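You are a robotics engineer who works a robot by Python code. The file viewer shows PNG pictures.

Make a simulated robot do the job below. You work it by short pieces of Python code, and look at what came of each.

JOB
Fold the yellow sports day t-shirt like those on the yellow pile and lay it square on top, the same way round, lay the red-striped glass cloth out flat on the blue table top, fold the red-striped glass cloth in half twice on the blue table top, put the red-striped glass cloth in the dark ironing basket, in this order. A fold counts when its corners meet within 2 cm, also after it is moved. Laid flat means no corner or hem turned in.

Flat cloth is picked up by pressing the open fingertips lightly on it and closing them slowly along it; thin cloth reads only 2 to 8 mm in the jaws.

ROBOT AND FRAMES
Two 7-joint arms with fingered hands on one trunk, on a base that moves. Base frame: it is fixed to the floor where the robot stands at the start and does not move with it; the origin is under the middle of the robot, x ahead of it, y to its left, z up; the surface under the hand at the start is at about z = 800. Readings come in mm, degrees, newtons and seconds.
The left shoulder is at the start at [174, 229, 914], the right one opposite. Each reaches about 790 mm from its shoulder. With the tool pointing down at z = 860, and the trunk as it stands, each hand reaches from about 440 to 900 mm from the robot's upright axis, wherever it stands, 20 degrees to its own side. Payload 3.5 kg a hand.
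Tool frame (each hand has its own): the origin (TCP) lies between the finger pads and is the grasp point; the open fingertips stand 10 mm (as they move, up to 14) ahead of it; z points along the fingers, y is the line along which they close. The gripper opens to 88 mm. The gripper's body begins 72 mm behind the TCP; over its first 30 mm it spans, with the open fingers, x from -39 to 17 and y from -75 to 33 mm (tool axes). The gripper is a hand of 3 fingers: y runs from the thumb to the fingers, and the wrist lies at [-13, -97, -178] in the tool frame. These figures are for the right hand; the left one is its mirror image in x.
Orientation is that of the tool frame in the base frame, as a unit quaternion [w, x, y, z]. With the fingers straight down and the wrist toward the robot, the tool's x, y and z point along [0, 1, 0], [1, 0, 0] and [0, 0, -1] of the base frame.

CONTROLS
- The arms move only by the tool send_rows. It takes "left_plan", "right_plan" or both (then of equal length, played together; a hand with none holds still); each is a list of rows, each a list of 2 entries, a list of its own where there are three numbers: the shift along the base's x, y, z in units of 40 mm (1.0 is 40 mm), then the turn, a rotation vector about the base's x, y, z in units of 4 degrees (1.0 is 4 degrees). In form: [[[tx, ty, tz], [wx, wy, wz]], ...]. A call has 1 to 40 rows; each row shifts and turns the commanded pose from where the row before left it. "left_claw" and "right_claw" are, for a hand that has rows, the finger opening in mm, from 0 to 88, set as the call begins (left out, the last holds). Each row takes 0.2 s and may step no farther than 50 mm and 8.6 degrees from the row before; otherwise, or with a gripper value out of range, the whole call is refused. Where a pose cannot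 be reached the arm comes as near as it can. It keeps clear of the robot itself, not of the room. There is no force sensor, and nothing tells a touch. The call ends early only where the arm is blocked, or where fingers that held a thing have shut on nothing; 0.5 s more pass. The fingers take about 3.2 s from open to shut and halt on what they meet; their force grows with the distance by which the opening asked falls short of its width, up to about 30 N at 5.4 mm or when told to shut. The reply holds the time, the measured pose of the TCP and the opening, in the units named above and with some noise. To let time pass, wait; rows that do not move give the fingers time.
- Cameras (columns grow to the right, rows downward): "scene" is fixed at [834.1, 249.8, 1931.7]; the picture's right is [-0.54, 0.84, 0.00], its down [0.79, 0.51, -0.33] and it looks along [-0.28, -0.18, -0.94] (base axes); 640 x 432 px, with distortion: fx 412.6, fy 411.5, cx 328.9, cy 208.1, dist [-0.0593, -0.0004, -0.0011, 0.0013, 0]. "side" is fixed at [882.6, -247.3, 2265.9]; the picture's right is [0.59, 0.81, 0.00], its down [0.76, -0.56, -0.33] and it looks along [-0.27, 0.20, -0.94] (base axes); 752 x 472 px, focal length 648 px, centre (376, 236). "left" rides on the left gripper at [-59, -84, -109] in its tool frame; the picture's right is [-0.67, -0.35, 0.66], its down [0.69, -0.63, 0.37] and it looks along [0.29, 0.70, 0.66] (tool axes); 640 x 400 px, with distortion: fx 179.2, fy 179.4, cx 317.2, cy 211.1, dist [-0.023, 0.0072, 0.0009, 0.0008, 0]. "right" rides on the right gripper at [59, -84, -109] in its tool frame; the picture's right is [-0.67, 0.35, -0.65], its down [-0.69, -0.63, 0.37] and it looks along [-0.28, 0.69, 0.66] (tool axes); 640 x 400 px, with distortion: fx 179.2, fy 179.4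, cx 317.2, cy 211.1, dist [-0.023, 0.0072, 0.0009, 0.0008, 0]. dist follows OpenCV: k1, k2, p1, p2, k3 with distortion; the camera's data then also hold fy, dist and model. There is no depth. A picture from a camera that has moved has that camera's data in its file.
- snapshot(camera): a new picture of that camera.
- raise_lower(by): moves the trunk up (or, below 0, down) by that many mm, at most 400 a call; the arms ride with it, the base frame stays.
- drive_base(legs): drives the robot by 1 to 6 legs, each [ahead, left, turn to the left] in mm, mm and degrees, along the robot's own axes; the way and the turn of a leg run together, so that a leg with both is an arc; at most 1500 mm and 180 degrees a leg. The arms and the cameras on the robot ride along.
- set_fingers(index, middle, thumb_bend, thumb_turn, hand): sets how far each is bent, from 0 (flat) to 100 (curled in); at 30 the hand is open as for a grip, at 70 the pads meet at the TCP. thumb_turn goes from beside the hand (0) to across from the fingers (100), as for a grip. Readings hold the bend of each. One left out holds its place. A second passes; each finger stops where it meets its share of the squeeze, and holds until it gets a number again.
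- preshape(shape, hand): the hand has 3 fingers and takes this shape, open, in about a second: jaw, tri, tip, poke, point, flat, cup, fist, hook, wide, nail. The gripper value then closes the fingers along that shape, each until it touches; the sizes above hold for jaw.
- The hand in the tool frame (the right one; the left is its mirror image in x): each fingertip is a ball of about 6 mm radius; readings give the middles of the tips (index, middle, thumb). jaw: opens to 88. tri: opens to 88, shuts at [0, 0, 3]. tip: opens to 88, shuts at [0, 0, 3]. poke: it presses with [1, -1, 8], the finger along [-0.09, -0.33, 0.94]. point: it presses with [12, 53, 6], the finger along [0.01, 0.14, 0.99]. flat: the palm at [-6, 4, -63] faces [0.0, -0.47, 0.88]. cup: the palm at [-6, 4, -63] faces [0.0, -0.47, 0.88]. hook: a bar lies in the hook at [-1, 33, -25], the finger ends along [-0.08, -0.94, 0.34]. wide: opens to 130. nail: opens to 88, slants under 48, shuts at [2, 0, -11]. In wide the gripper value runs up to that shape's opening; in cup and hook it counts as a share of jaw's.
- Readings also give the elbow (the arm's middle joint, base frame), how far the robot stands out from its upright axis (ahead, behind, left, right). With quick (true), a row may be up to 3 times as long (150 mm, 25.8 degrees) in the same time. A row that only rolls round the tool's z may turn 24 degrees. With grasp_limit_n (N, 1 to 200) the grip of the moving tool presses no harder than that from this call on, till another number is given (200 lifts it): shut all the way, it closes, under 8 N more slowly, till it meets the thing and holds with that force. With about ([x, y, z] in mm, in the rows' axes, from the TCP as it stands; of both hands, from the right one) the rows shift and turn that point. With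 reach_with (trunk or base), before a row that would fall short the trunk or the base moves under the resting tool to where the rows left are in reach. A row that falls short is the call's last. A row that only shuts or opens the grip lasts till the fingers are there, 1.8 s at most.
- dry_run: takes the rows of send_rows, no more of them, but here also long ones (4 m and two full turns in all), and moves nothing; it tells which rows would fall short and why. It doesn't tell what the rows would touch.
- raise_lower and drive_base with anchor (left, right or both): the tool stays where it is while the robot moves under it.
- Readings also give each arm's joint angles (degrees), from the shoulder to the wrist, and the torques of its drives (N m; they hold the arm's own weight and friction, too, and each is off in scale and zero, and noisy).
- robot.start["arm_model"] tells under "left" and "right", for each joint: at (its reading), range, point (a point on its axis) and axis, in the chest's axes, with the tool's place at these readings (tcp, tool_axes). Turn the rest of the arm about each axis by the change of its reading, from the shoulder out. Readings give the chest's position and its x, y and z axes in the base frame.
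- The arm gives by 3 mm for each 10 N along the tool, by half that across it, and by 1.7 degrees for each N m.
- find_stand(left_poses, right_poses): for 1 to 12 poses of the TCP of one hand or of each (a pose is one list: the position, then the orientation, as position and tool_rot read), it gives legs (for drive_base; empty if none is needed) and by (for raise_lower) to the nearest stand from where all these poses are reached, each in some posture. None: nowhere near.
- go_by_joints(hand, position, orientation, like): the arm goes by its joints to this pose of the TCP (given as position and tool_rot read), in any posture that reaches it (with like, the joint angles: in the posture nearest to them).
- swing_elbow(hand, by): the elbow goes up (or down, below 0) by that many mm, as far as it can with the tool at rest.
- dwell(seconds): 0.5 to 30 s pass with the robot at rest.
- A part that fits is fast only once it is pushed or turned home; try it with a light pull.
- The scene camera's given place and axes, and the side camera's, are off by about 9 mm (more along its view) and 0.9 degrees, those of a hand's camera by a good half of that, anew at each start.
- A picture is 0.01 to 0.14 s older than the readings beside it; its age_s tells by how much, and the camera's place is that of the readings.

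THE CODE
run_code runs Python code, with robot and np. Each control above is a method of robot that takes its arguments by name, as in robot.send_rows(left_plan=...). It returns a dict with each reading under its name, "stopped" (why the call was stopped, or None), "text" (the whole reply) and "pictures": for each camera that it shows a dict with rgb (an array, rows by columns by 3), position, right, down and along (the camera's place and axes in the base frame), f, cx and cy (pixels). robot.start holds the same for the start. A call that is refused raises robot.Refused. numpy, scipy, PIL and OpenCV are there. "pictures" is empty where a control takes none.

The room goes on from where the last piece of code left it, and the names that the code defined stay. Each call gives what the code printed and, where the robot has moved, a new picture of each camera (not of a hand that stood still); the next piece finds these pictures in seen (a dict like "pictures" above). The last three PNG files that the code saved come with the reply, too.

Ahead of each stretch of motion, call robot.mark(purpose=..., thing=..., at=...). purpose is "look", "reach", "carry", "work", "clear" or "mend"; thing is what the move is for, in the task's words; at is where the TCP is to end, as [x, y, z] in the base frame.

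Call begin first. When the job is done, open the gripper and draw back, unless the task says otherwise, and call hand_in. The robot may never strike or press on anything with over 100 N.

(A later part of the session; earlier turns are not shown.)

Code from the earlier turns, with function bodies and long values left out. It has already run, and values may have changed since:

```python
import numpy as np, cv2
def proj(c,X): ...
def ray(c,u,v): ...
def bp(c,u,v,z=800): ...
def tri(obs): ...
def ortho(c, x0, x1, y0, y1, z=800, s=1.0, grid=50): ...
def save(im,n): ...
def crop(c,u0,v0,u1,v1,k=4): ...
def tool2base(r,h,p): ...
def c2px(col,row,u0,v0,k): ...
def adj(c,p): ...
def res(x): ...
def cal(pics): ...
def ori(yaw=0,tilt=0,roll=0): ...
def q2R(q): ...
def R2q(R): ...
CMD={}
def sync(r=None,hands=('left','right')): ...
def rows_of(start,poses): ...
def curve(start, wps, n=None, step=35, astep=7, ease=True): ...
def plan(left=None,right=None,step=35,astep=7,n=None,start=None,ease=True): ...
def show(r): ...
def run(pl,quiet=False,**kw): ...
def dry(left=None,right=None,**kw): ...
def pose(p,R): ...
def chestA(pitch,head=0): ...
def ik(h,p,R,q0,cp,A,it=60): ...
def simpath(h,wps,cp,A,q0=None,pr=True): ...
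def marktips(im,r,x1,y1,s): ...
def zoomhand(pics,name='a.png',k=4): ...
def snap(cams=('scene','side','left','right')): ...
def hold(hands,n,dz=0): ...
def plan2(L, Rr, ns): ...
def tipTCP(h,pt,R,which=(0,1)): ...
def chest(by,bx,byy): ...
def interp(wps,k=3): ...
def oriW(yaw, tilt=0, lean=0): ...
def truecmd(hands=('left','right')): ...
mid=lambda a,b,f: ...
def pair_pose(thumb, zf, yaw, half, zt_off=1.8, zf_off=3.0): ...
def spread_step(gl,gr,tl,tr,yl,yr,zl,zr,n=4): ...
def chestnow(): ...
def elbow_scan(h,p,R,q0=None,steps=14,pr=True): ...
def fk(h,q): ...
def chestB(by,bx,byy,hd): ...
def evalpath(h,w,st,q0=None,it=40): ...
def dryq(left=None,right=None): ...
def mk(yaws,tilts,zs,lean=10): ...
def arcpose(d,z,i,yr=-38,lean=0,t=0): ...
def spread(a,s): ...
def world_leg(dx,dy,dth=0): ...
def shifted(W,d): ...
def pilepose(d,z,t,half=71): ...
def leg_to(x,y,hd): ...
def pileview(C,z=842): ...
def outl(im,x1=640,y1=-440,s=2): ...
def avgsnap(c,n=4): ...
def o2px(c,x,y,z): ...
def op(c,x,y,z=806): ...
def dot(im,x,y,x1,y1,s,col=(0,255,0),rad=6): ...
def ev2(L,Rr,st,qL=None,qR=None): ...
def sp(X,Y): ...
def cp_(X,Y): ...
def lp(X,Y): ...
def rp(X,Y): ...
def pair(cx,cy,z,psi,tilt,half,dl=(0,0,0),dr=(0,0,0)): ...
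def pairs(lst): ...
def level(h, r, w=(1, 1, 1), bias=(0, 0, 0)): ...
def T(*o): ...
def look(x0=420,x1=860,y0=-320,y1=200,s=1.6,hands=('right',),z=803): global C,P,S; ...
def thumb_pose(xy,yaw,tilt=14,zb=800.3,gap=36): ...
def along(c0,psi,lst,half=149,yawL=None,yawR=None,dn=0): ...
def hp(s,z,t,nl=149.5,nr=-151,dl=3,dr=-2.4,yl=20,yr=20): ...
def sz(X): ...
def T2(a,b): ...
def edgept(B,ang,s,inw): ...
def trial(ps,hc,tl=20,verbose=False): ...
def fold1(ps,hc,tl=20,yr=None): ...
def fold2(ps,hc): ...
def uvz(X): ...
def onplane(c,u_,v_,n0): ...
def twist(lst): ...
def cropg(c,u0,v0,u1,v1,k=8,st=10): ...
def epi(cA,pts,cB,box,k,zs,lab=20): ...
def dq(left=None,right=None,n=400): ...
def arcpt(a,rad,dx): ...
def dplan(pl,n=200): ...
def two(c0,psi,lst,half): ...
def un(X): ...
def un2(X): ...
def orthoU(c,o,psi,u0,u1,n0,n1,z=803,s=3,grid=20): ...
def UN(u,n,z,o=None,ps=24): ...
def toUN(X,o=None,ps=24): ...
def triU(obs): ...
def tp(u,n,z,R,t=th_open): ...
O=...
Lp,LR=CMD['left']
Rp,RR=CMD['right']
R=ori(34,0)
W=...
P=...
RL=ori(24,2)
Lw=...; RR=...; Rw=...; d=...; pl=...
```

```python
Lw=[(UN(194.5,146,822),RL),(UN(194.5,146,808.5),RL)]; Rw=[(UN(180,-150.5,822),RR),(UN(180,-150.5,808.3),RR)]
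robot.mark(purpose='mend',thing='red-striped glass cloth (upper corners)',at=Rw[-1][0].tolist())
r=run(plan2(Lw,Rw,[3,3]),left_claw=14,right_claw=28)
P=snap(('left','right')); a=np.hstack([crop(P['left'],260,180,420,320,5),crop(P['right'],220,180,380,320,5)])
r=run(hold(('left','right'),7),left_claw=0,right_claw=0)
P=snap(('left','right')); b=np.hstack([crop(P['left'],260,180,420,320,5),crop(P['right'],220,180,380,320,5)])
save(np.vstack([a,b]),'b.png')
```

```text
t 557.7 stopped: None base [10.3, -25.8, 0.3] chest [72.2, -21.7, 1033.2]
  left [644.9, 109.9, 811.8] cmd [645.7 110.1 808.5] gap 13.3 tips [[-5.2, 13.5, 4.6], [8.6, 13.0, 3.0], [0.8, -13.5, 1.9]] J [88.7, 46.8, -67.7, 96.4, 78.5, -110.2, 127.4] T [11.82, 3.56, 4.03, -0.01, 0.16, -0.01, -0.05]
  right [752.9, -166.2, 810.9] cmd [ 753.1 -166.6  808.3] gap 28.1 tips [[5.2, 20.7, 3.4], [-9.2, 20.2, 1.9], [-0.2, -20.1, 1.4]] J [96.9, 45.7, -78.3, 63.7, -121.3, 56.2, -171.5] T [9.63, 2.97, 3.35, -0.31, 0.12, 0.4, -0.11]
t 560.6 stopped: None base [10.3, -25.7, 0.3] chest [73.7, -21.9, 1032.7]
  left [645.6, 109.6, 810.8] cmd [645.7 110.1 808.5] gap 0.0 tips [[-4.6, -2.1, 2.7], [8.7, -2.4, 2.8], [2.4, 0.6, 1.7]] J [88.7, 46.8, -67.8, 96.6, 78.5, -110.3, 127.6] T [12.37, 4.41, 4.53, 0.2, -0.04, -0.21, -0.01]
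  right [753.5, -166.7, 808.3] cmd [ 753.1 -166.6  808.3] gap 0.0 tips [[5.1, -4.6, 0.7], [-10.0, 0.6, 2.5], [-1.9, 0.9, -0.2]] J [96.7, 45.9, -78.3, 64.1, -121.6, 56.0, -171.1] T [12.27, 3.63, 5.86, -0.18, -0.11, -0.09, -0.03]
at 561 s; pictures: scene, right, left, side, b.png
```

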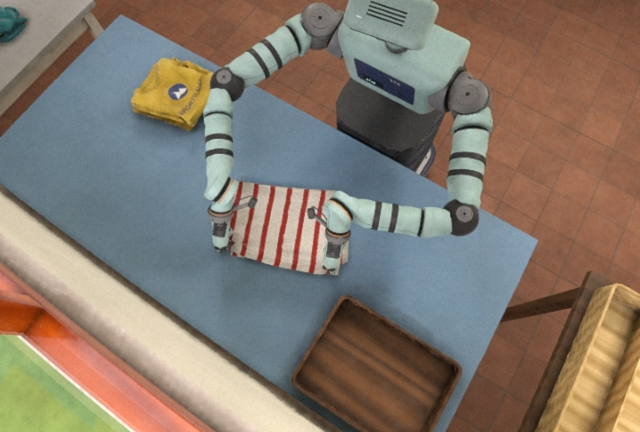

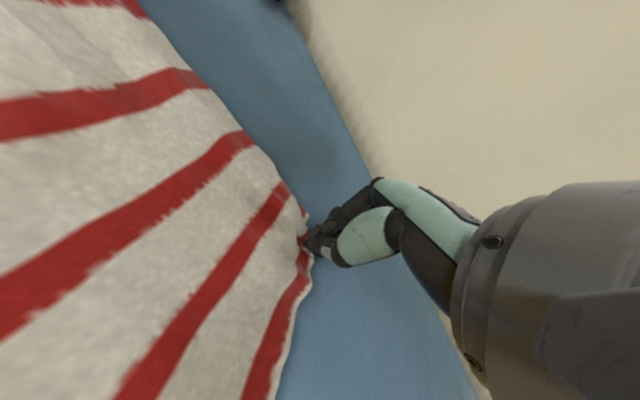

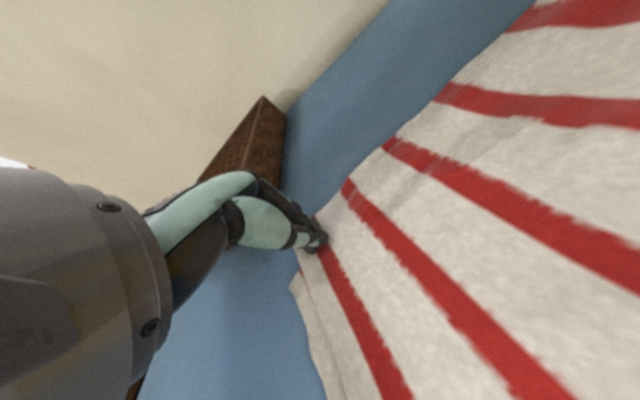

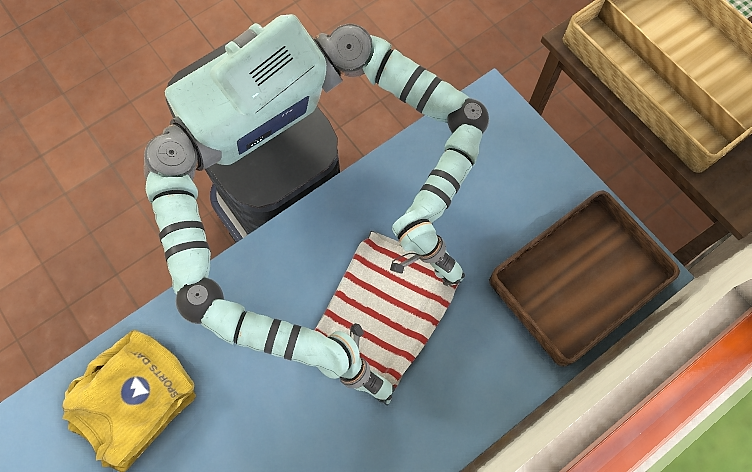

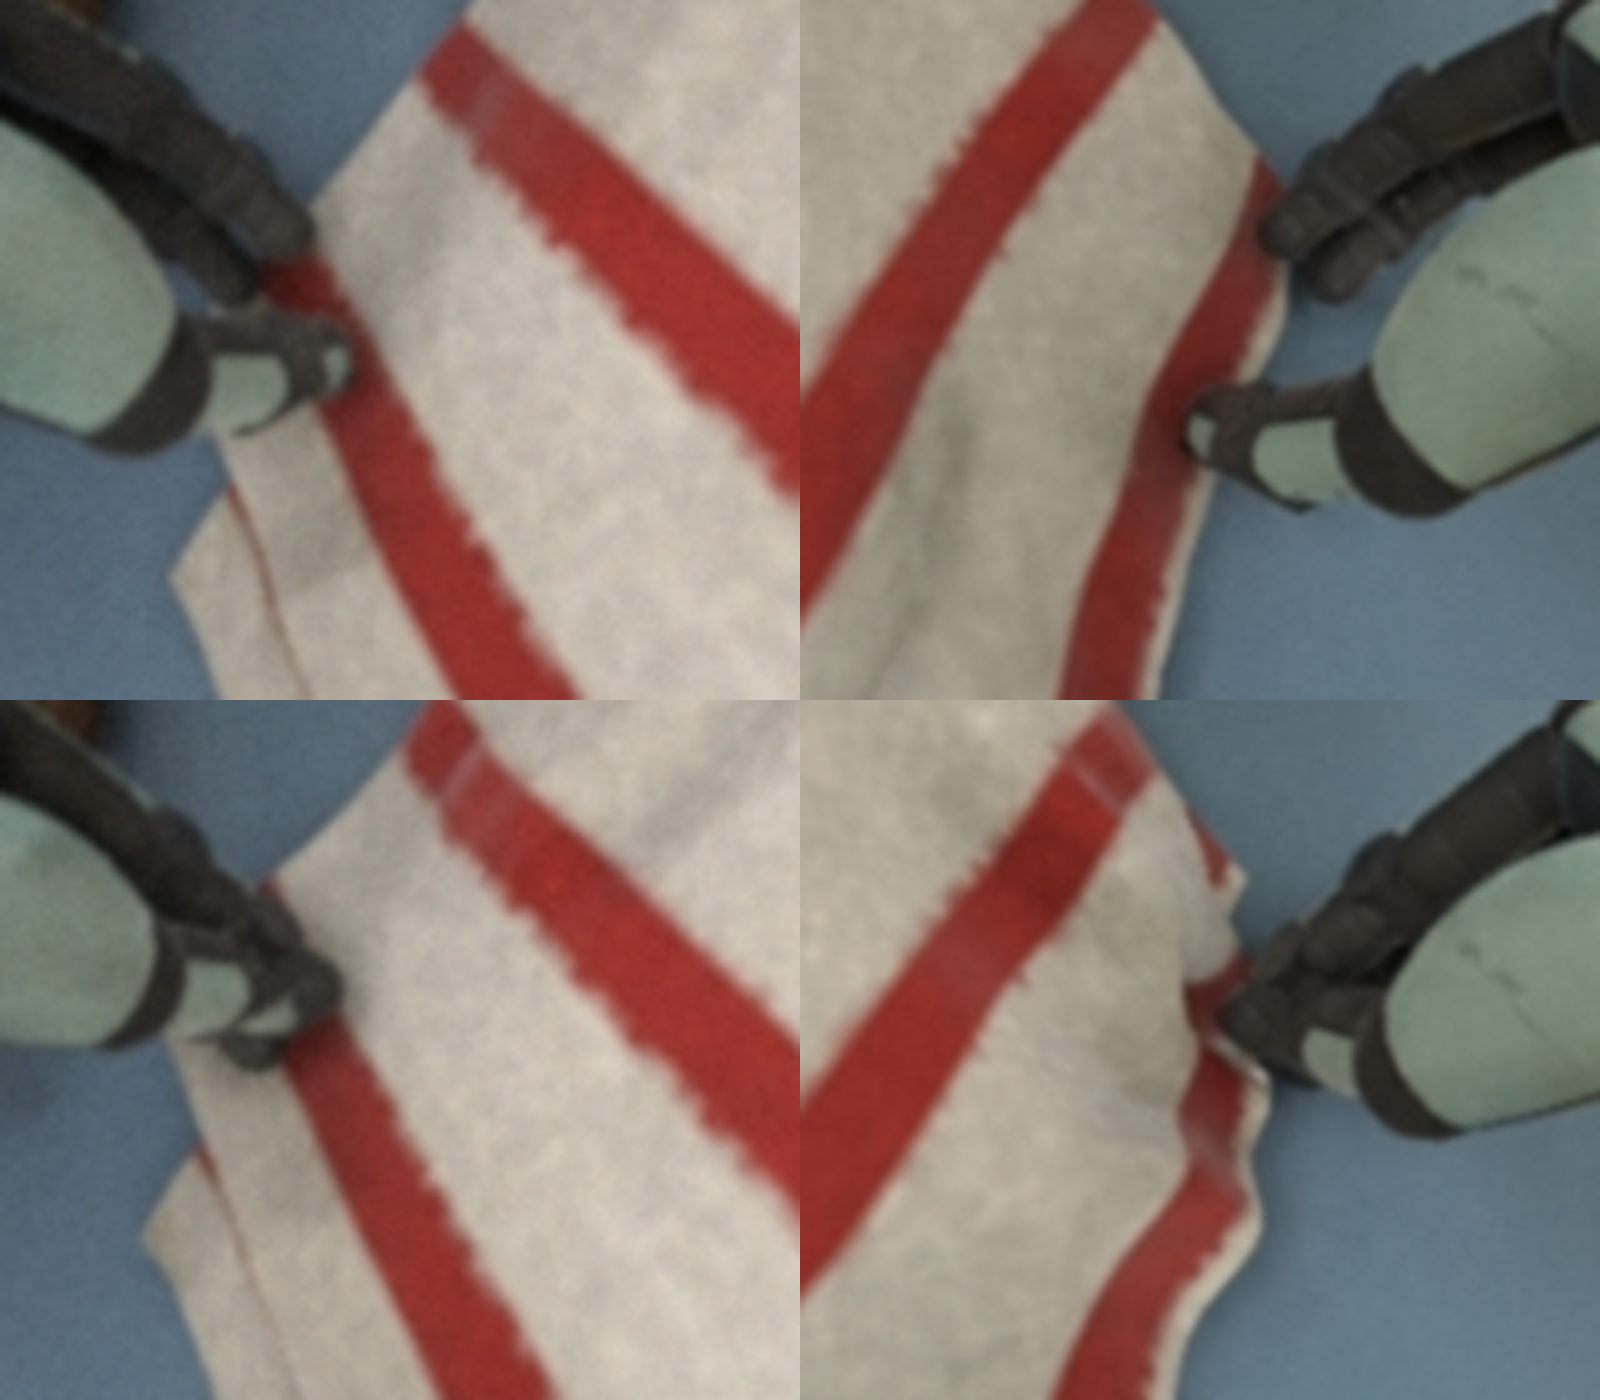

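```python
Lw=[(CMD['left'][0]+[0,0,25],ori(24,2))]; Rw=[(CMD['right'][0]+[0,0,25],ori(21,3,-5))]
r=run(plan2(Lw,Rw,[3]))
S=avgsnap('side',6); C=avgsnap('scene',6); P={h:avgsnap(h,2) for h in ('left','right')}
save(np.hstack([crop(P['left'],260,180,420,340,5),crop(P['right'],220,180,380,340,5)]),'b.png')
save(np.vstack([orthoU(S,O,24,130,260,-200,200,s=4,grid=10),orthoU(C,O,24,130,260,-200,200,s=4,grid=10)]),'a.png')
```

```text
t 561.7 stopped: None base [10.3, -25.7, 0.3] chest [74.6, -21.7, 1032.6]
  left [646.1, 110.7, 833.8] cmd [645.7 110.1 833.5] gap 0.0 tips [[-5.7, 1.9, 3.7], [9.2, 0.1, 2.5], [1.2, -1.7, 1.8]] J [90.9, 47.9, -66.7, 97.4, 82.1, -112.7, 127.8] T [14.99, 4.68, 5.91, 0.61, -0.37, -0.24, 0.08]
  right [754.1, -166.8, 832.8] cmd [ 753.1 -166.6  833.3] gap 0.0 tips [[5.1, -4.6, 0.7], [-10.0, 0.6, 2.5], [-1.9, 0.9, -0.2]] J [98.5, 48.2, -78.2, 67.6, -123.4, 57.0, -167.8] T [13.4, 3.73, 7.26, -0.19, -0.07, -0.27, 0.01]
at 563 s; pictures: scene, right, left, side, b.png, a.png
```

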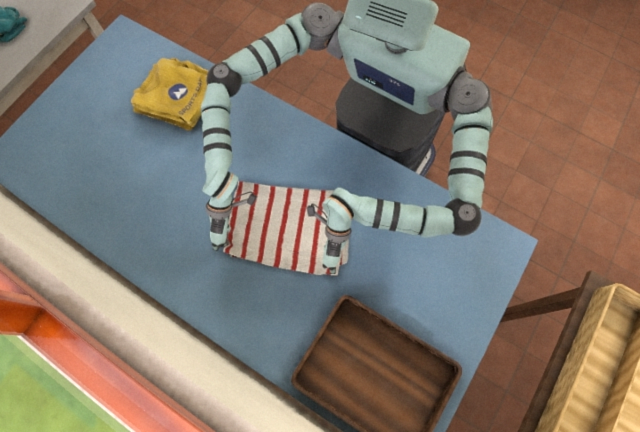

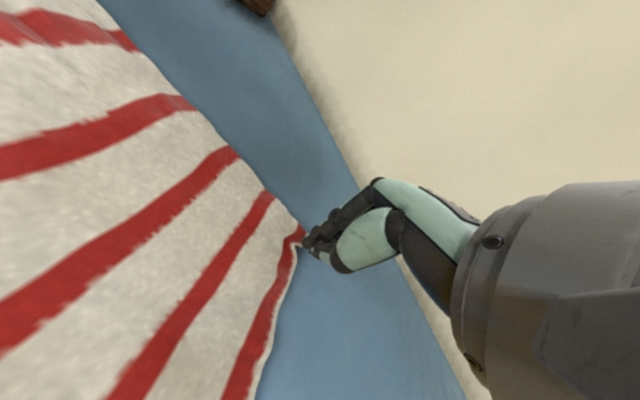

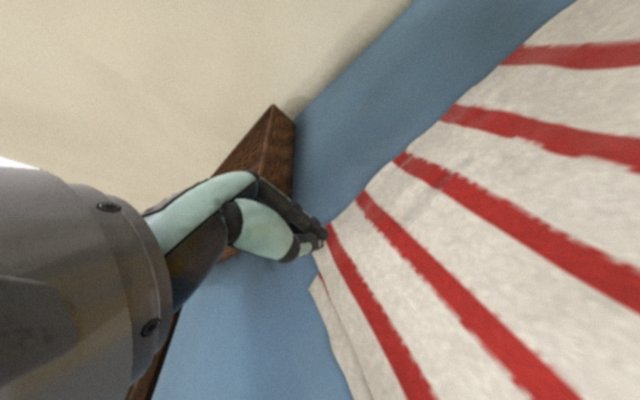

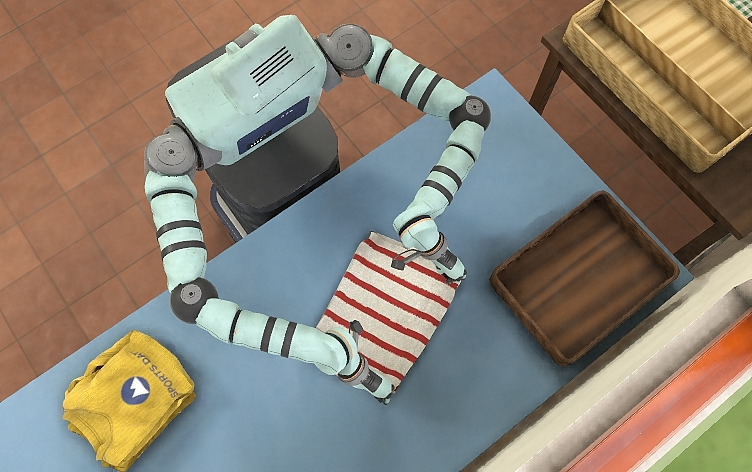

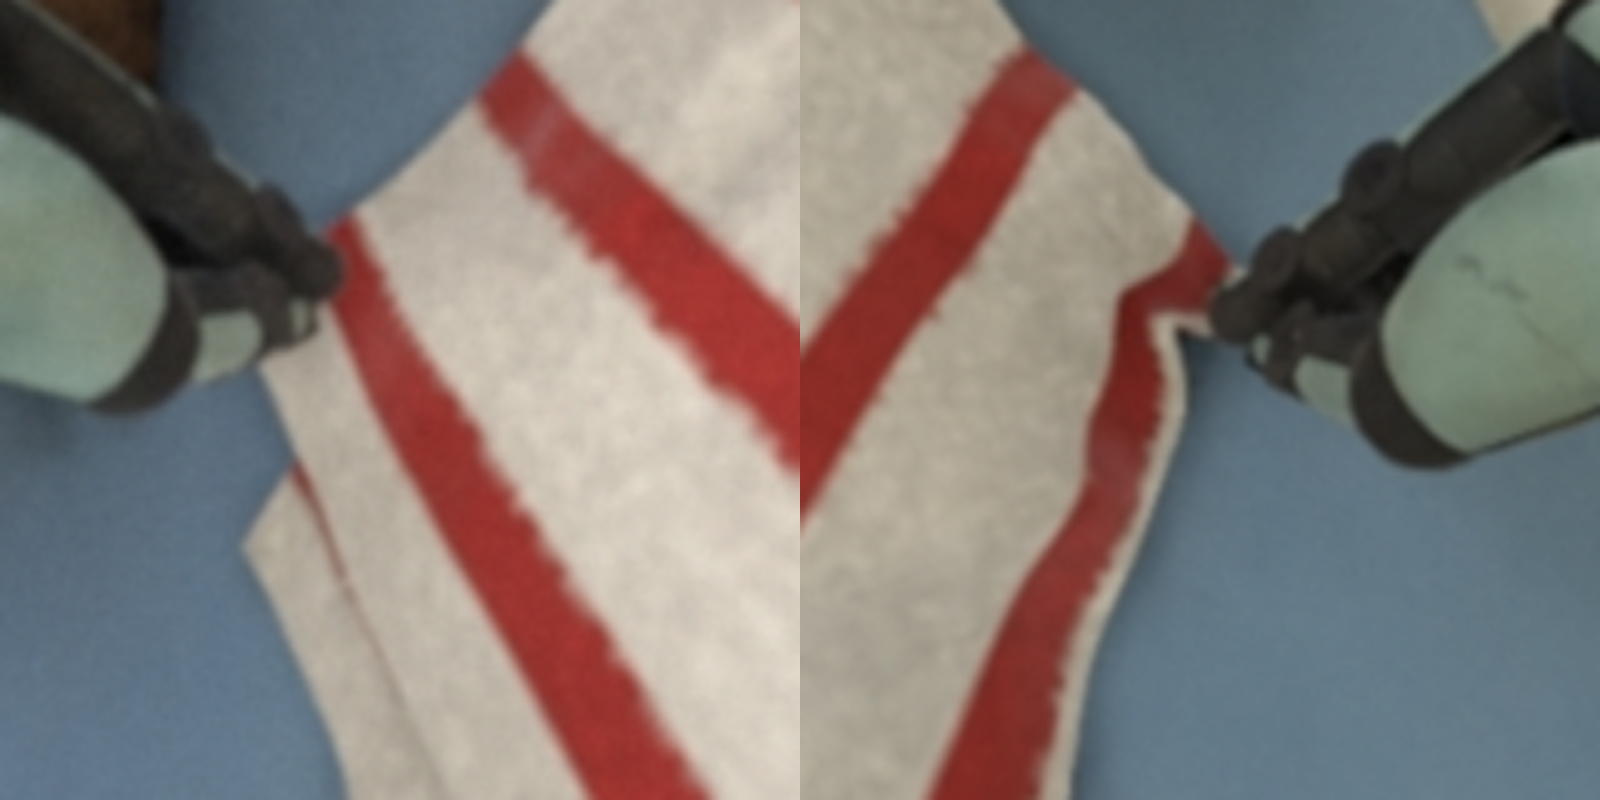

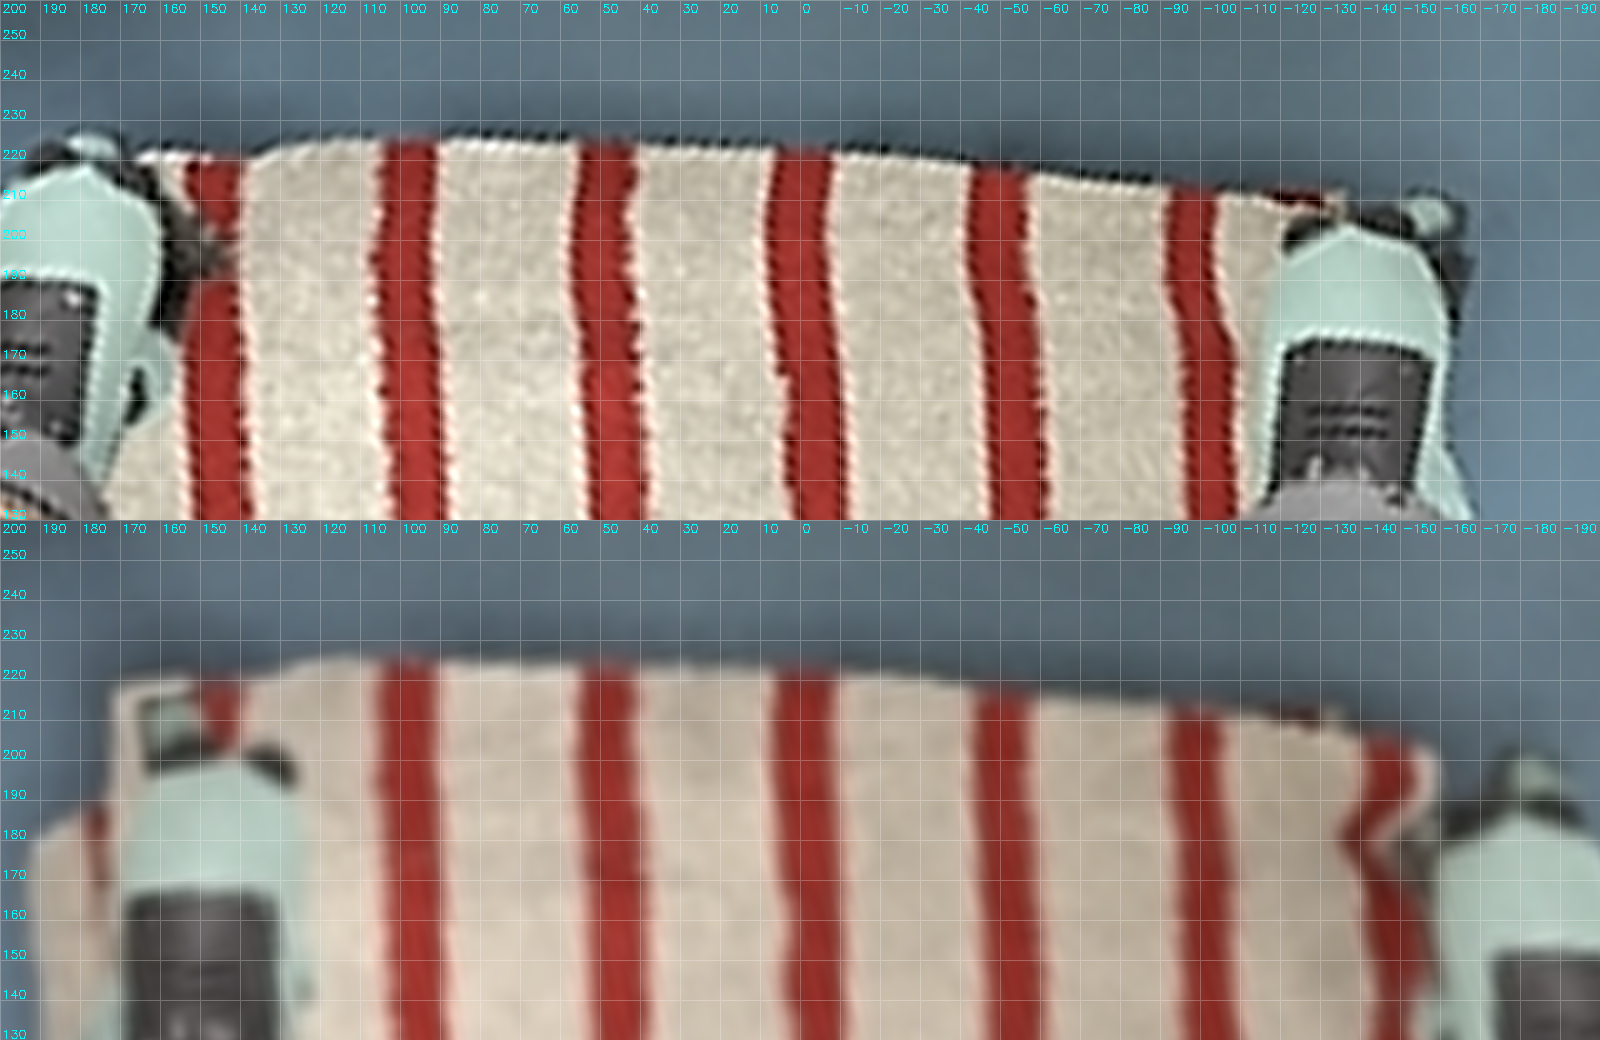

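```python
RL=ori(-62,0); RR=ori(22,0,-5)
Lw=[(UN(198,146,850),ori(-5,2)),(UN(206,142,845),ori(-45,0)),(UN(208.5,140,826),RL)]; Rw=[(UN(178,-148,840),ori(21,2,-5)),(UN(175,-146,836),RR),(UN(174,-144.5,826),RR)]
pl=plan2(Lw,Rw,[4,5,3]); d=dplan(pl); print(d)
if 'every row' in d:
    r=run(pl,left_claw=34,right_claw=34)
    S=avgsnap('side',6); C=avgsnap('scene',6); P={h:avgsnap(h,2) for h in ('left','right')}
    save(np.hstack([orthoU(P['left'],O,24,140,250,70,210,z=805,s=6,grid=10),orthoU(P['right'],O,24,120,230,-190,-80,z=806,s=6,grid=10)]),'a.png')
```

```text
every row is in reach
t 565.4 stopped: None base [10.3, -25.7, 0.3] chest [74.8, -21.4, 1032.7]
  left [661.0, 110.4, 826.0] cmd [661.  110.4 826. ] gap 33.3 tips [[-5.3, 23.2, 4.3], [9.4, 23.2, 3.8], [-0.1, -24.2, 2.0]] J [79.7, 50.2, -48.2, 78.1, 110.7, -76.0, -3.2] T [15.63, 5.53, 5.44, 1.21, 0.2, 0.35, 0.04]
  right [746.6, -163.1, 825.1] cmd [ 745.2 -163.6  826. ] gap 34.0 tips [[5.2, 22.6, 3.3], [-10.3, 23.2, 4.0], [-0.6, -24.2, 1.3]] J [98.9, 47.5, -79.3, 67.5, -122.3, 58.7, -169.5] T [13.31, 4.12, 6.99, 0.03, -0.14, -0.28, 0.08]
at 565 s; pictures: scene, right, left, side, a.png
```

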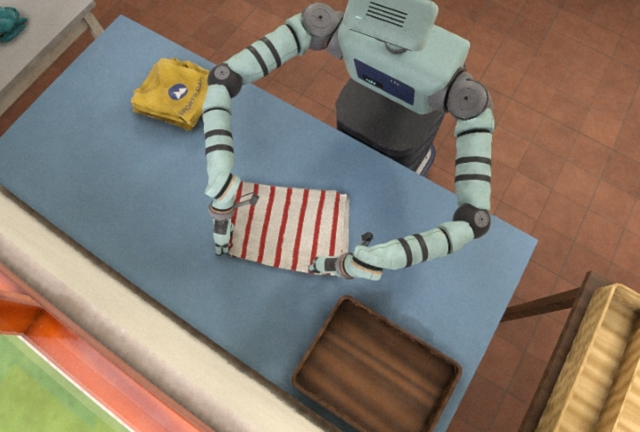

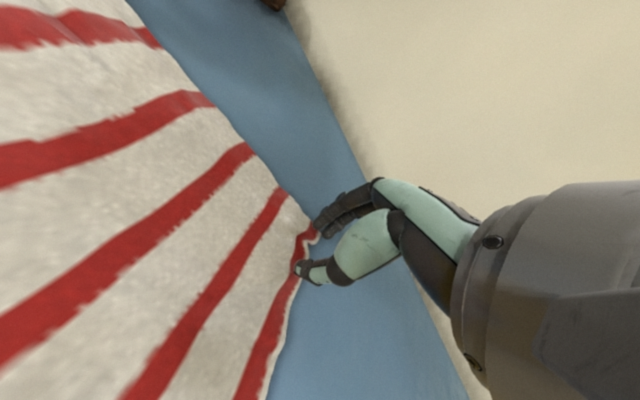

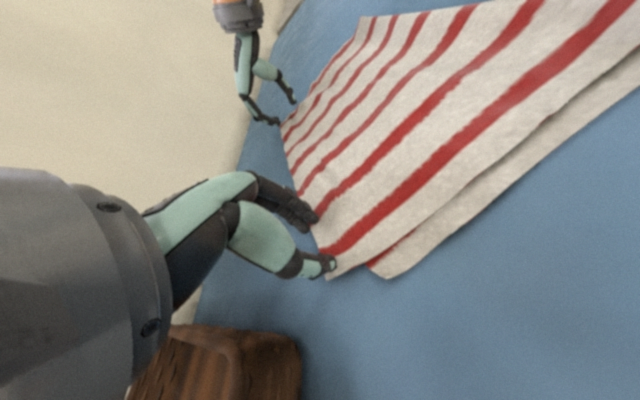

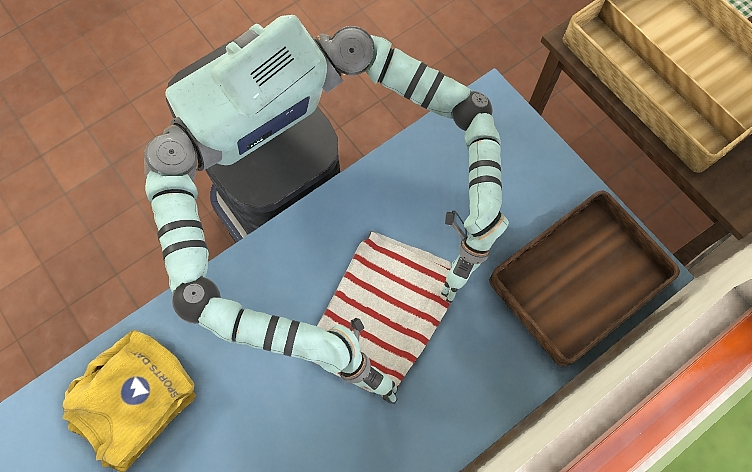

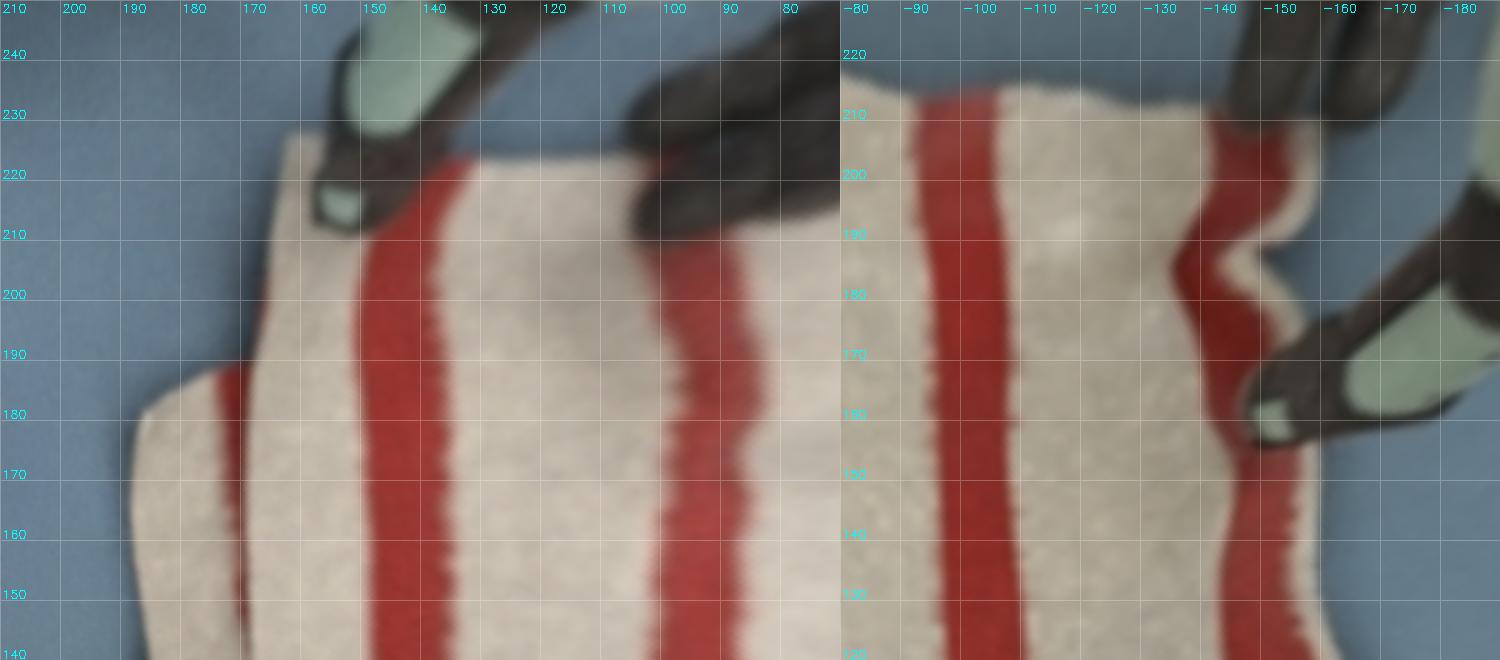

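```python
tho=np.array([-0.1,-24.2,2.0]); RL=ori(-62,36)
Lw=[tp(207,192,818,RL,tho),tp(207,188,807.2,RL,tho),tp(209,157,807.2,RL,tho)]
Rw=[(UN(174,-144.5,818),RR),(UN(174,-144.5,808.3),RR),(UN(174,-144.5,808.3),RR)]
pl=plan2(Lw,Rw,[6,2,4]); d=dplan(pl); print(d)
if 'every row' in d:
    r=run(pl); print(r['left_elbow'])
    X=np.array(r['left_position'])+q2R(r['left_tool_rot']).apply(r['left_fingertips']); print([toUN(x) for x in X])
    P=snap(('left','right')); save(np.hstack([crop(P['left'],270,190,390,300,7),crop(P['right'],240,190,360,300,7)]),'b.png')
```

```text
every row is in reach
t 568.3 stopped: None base [10.3, -25.7, 0.3] chest [73.1, -21.0, 1032.8]
  left [662.9, 110.3, 823.3] cmd [663.2 109.9 823. ] gap 32.9 tips [[-5.3, 23.2, 4.3], [9.4, 23.2, 3.8], [0.2, -22.8, 2.6]] J [54.8, 46.6, -25.3, 82.8, 120.6, -51.5, -39.9] T [12.02, 6.98, 4.79, 2.93, 0.23, 0.25, 0.03]
  right [746.2, -162.8, 811.4] cmd [ 745.2 -163.6  808.3] gap 32.6 tips [[6.4, 22.9, 2.8], [-10.3, 23.2, 4.0], [0.3, -23.1, 3.1]] J [97.6, 46.6, -79.5, 66.5, -122.7, 57.2, -169.0] T [9.55, 2.58, 3.02, -0.26, 0.08, 0.36, -0.16]
[323.0, 388.0, 875.0]
[array([206.3, 117.6, 833.5]), array([221. , 118.8, 833.9]), array([209.3, 156. , 807.8])]
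at 568 s; pictures: scene, right, left, side, b.png
```

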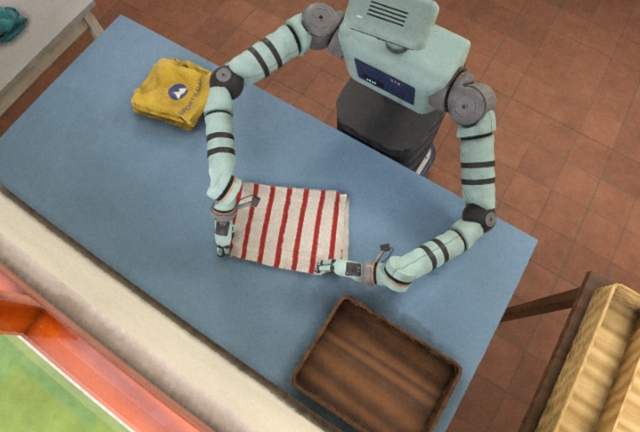

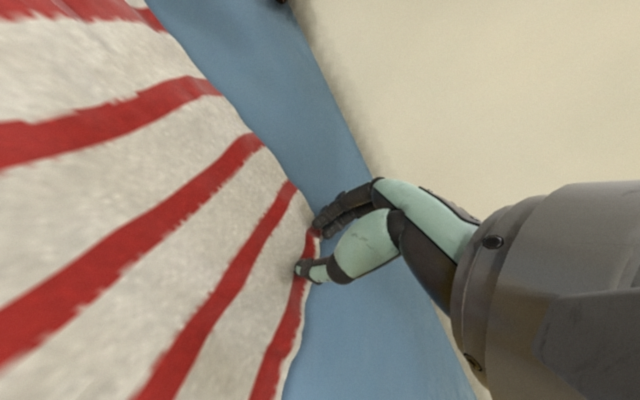

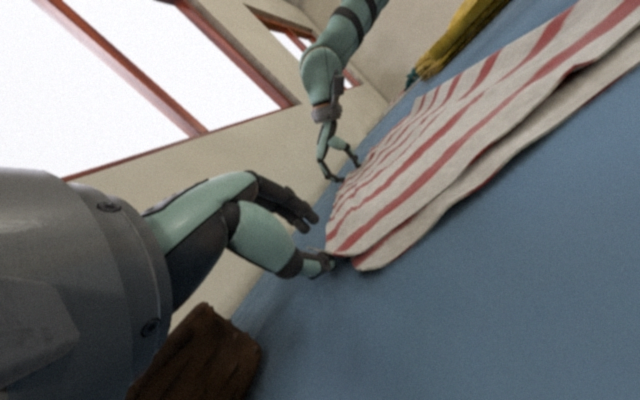

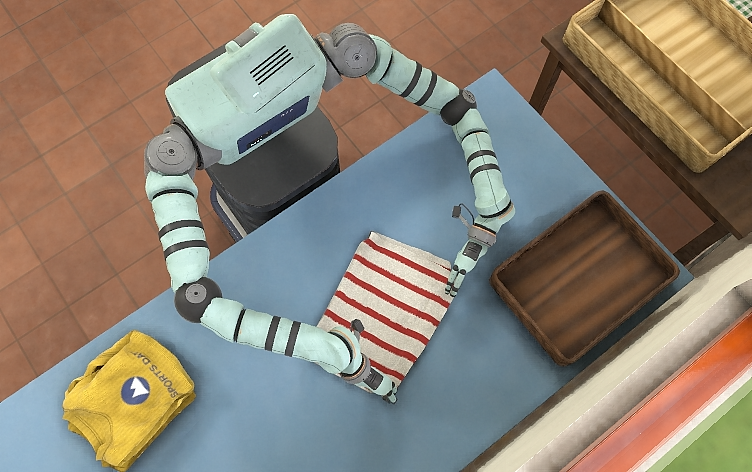

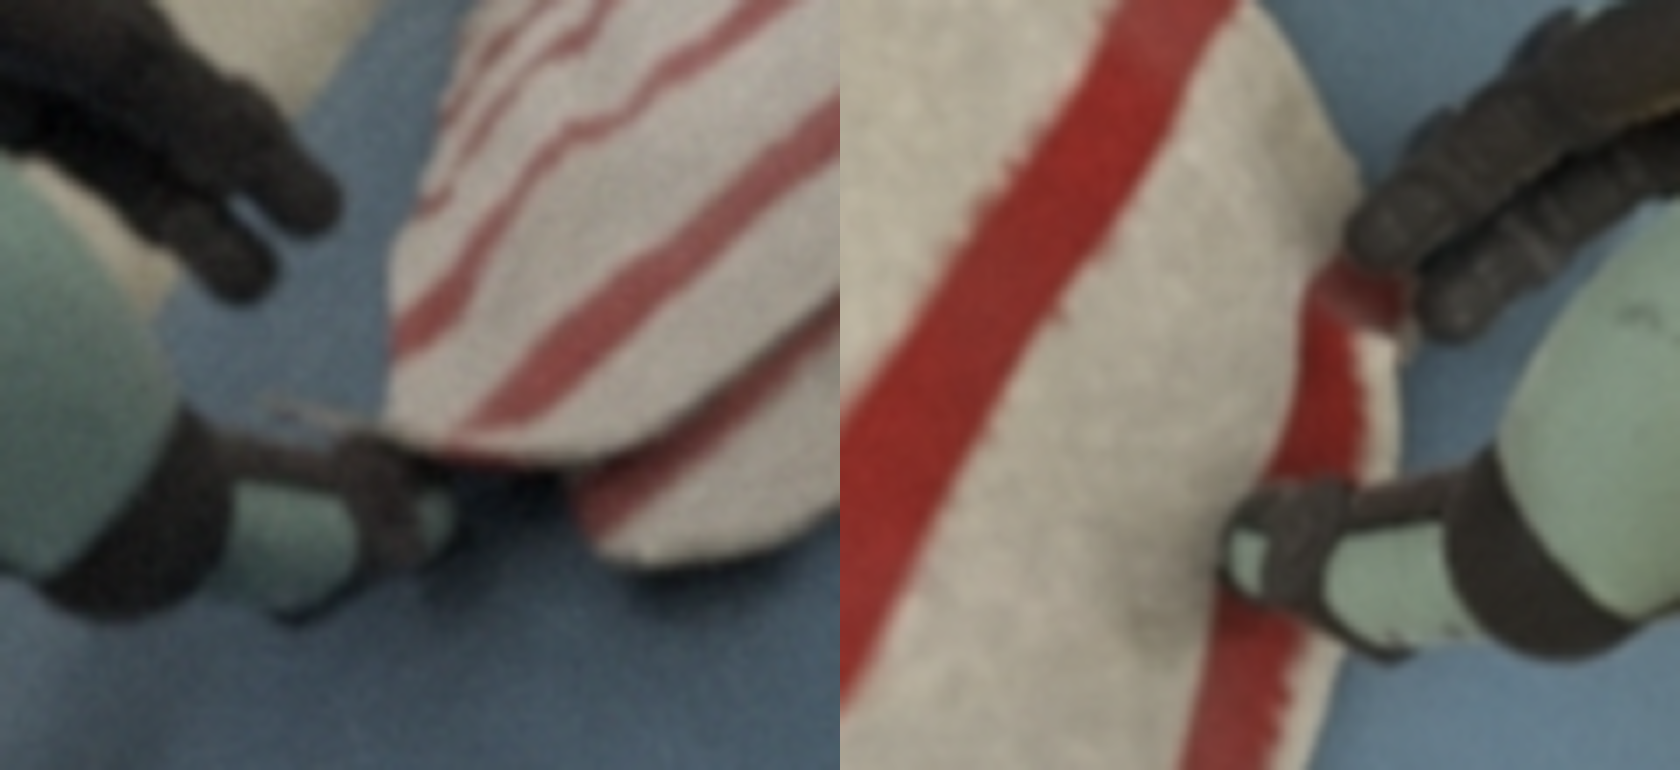

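```python
p0=CMD['left'][0].copy(); p1=p0-RL.apply([0,11,0])+[0,0,1.5]
fs=(0.1,0.3,0.55,0.8,1,1,1,1)
pl={'left':[(p0+(p1-p0)*f,RL) for f in fs],'right':[CMD['right']]*8}
r=run(pl,left_claw=0,right_claw=0)
P=snap(('left','right')); a=np.hstack([crop(P['left'],270,190,390,300,7),crop(P['right'],240,190,360,300,7)])
Lw=[(CMD['left'][0]+[0,0,30],ori(-57,29))]; Rw=[(CMD['right'][0]+[0,0,30],ori(21,4,-5))]
r=run(plan2(Lw,Rw,[3])); print(r['left_elbow'])
P=snap(('left','right')); b=np.hstack([crop(P['left'],270,190,390,300,7),crop(P['right'],240,190,360,300,7)])
save(np.vstack([a,b]),'b.png')
```

```text
t 571.0 stopped: None base [10.3, -25.7, 0.3] chest [72.9, -21.1, 1032.8]
  left [658.6, 117.8, 818.2] cmd [659.1 117.8 818.1] gap 0.0 tips [[-6.1, 2.5, 2.5], [8.7, -5.9, 1.1], [0.6, -0.7, 2.6]] J [53.3, 47.1, -24.4, 83.3, 121.4, -52.0, -41.0] T [13.15, 6.44, 4.98, 2.64, 0.34, 0.44, 0.07]
  right [745.9, -163.1, 811.0] cmd [ 745.2 -163.6  808.3] gap 0.0 tips [[5.0, 3.9, 3.9], [-10.7, -0.8, 3.8], [-0.9, -8.5, 2.2]] J [97.5, 46.7, -79.5, 66.7, -122.8, 57.0, -168.8] T [10.23, 3.29, 4.15, -0.12, -0.04, 0.01, -0.03]
t 572.1 stopped: None base [10.3, -25.7, 0.3] chest [74.3, -21.3, 1032.6]
  left [659.9, 117.6, 848.0] cmd [659.1 117.8 848.1] gap 0.0 tips [[-6.1, 2.5, 2.5], [8.7, -5.9, 1.1], [0.6, -0.7, 2.6]] J [59.3, 54.5, -31.4, 90.5, 109.2, -47.6, -20.9] T [12.55, 7.46, 5.6, 2.26, 0.21, 0.51, 0.11]
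  right [746.2, -163.3, 836.9] cmd [ 745.2 -163.6  838.3] gap 0.0 tips [[5.0, 3.9, 3.9], [-10.7, -0.8, 3.8], [-1.3, -7.9, 3.1]] J [98.7, 49.9, -78.7, 71.8, -125.6, 56.6, -163.9] T [13.49, 3.38, 7.58, -0.42, -0.07, -0.25, -0.03]
[327.0, 411.0, 912.0]
at 572 s; pictures: scene, right, left, side, b.png
```

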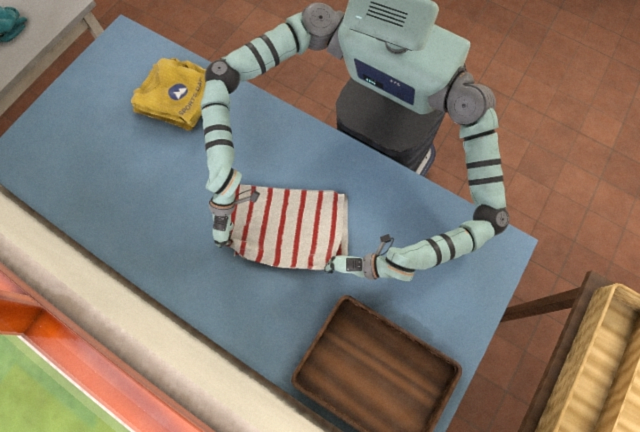

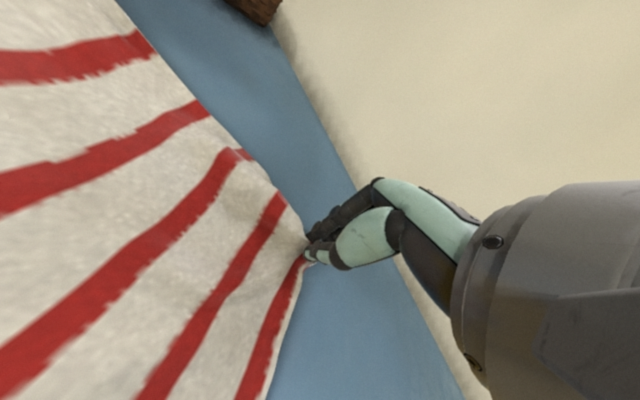

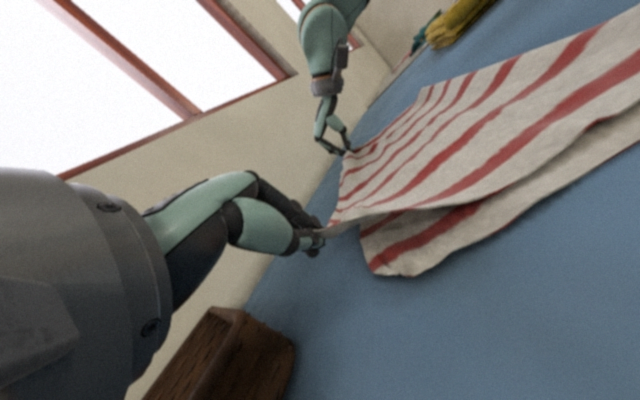

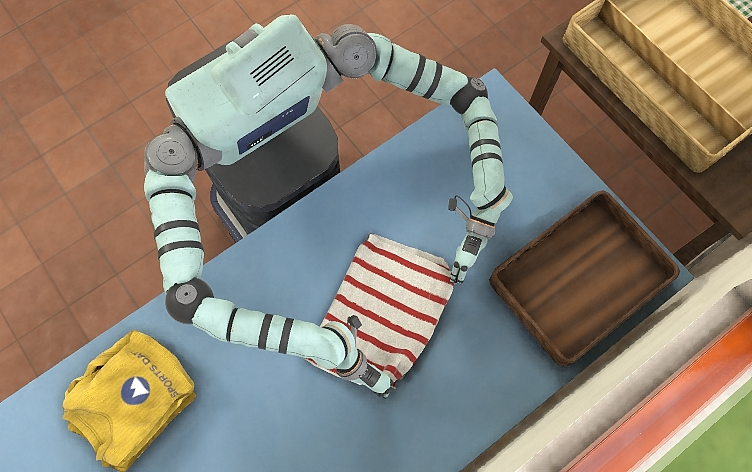

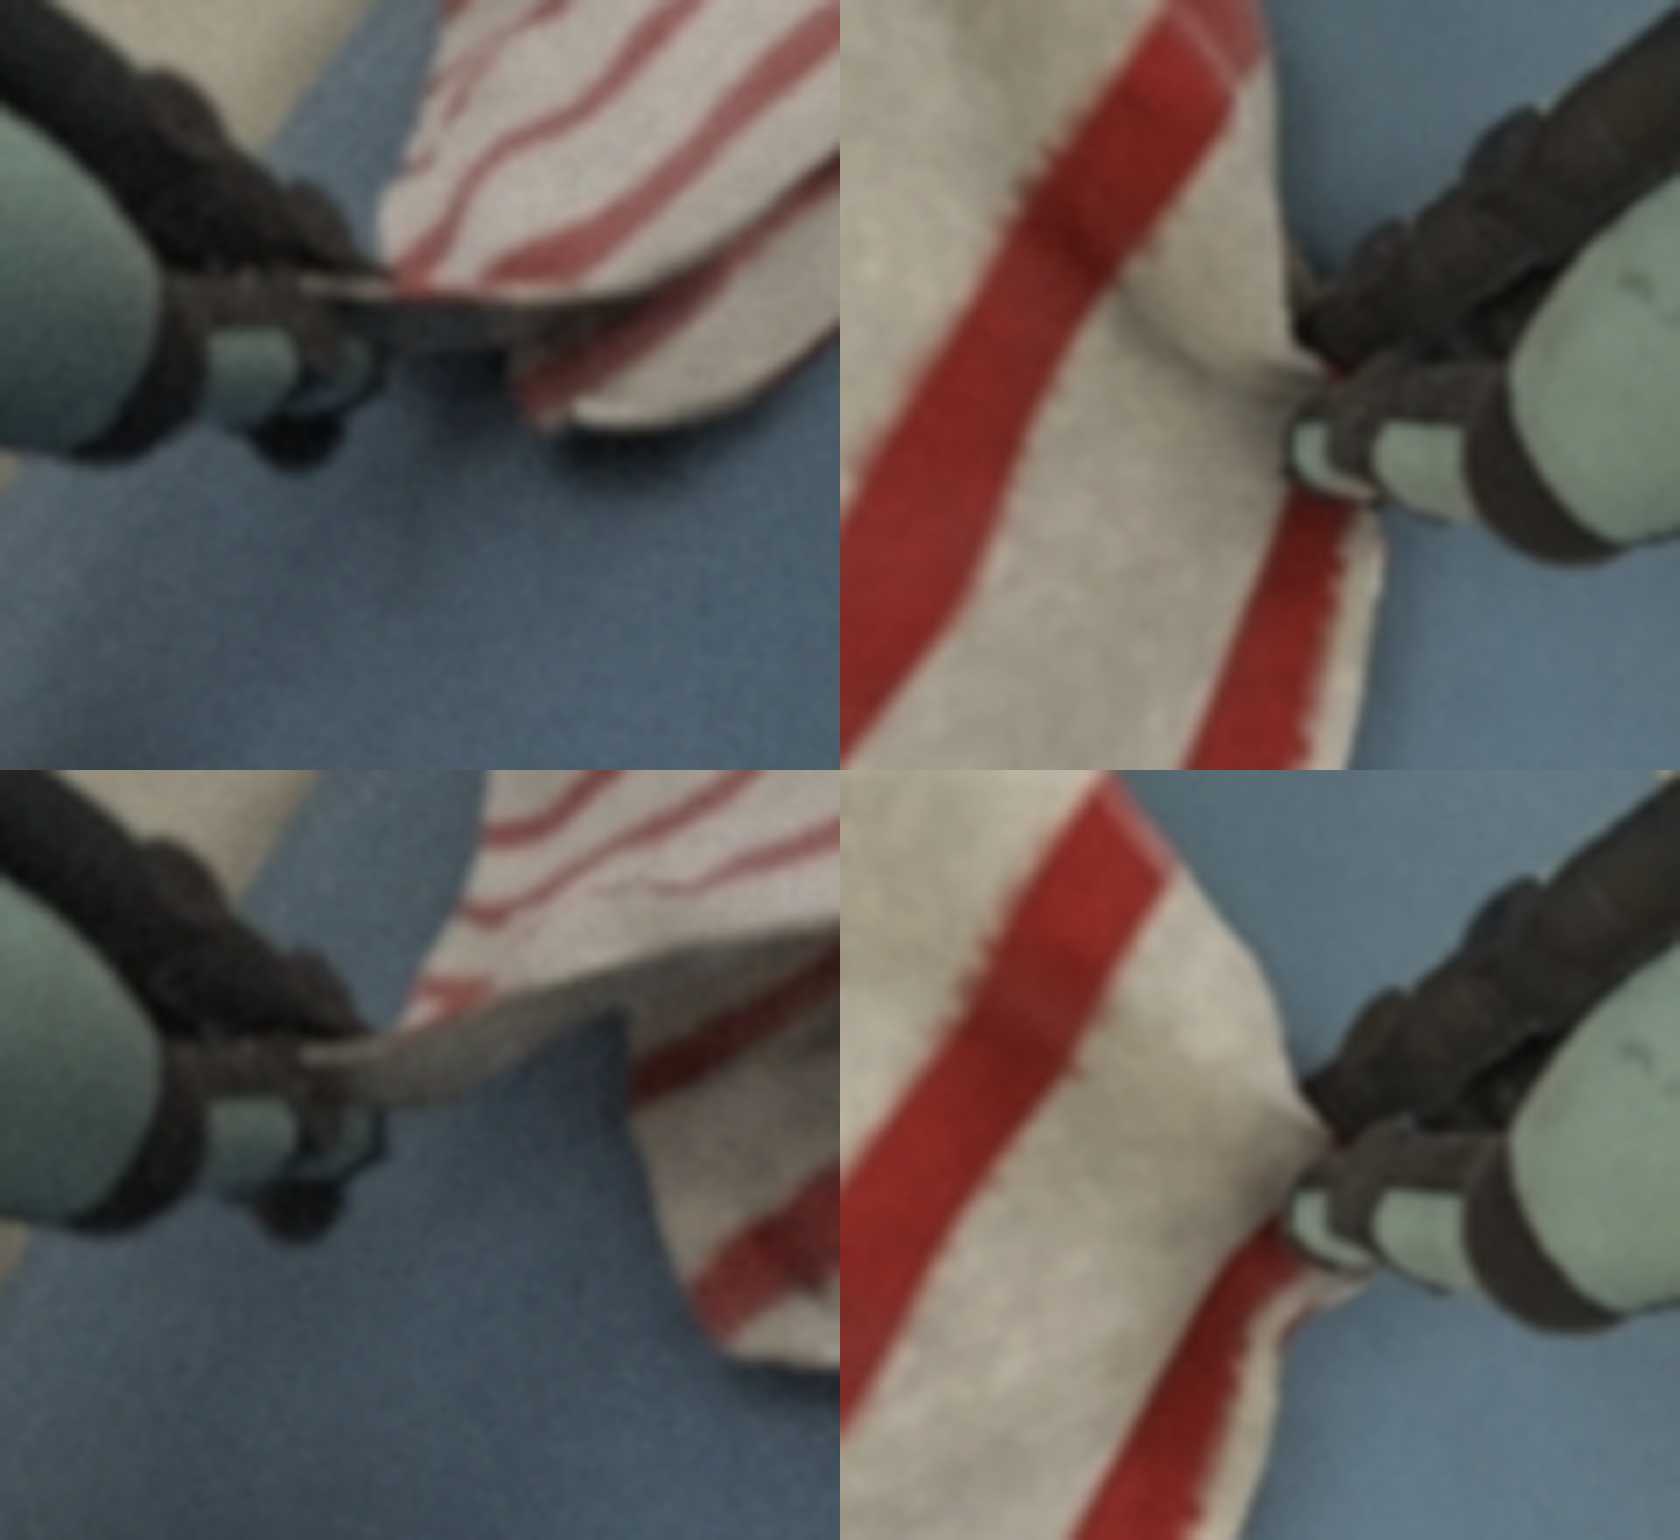

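```python
S=avgsnap('side',6); C=avgsnap('scene',6); P={h:avgsnap(h,4) for h in ('left','right')}
save(cropg(P['left'],300,100,500,300,5),'b.png')
save(np.vstack([orthoU(S,O,24,110,260,-200,200,s=4,grid=10),orthoU(C,O,24,110,260,-200,200,s=4,grid=10)]),'a.png')
save(orthoU(P['left'],O,24,100,240,80,220,z=805,s=6,grid=10),'c.png')
```

```text
at 572 s; pictures: b.png, a.png, c.png
```

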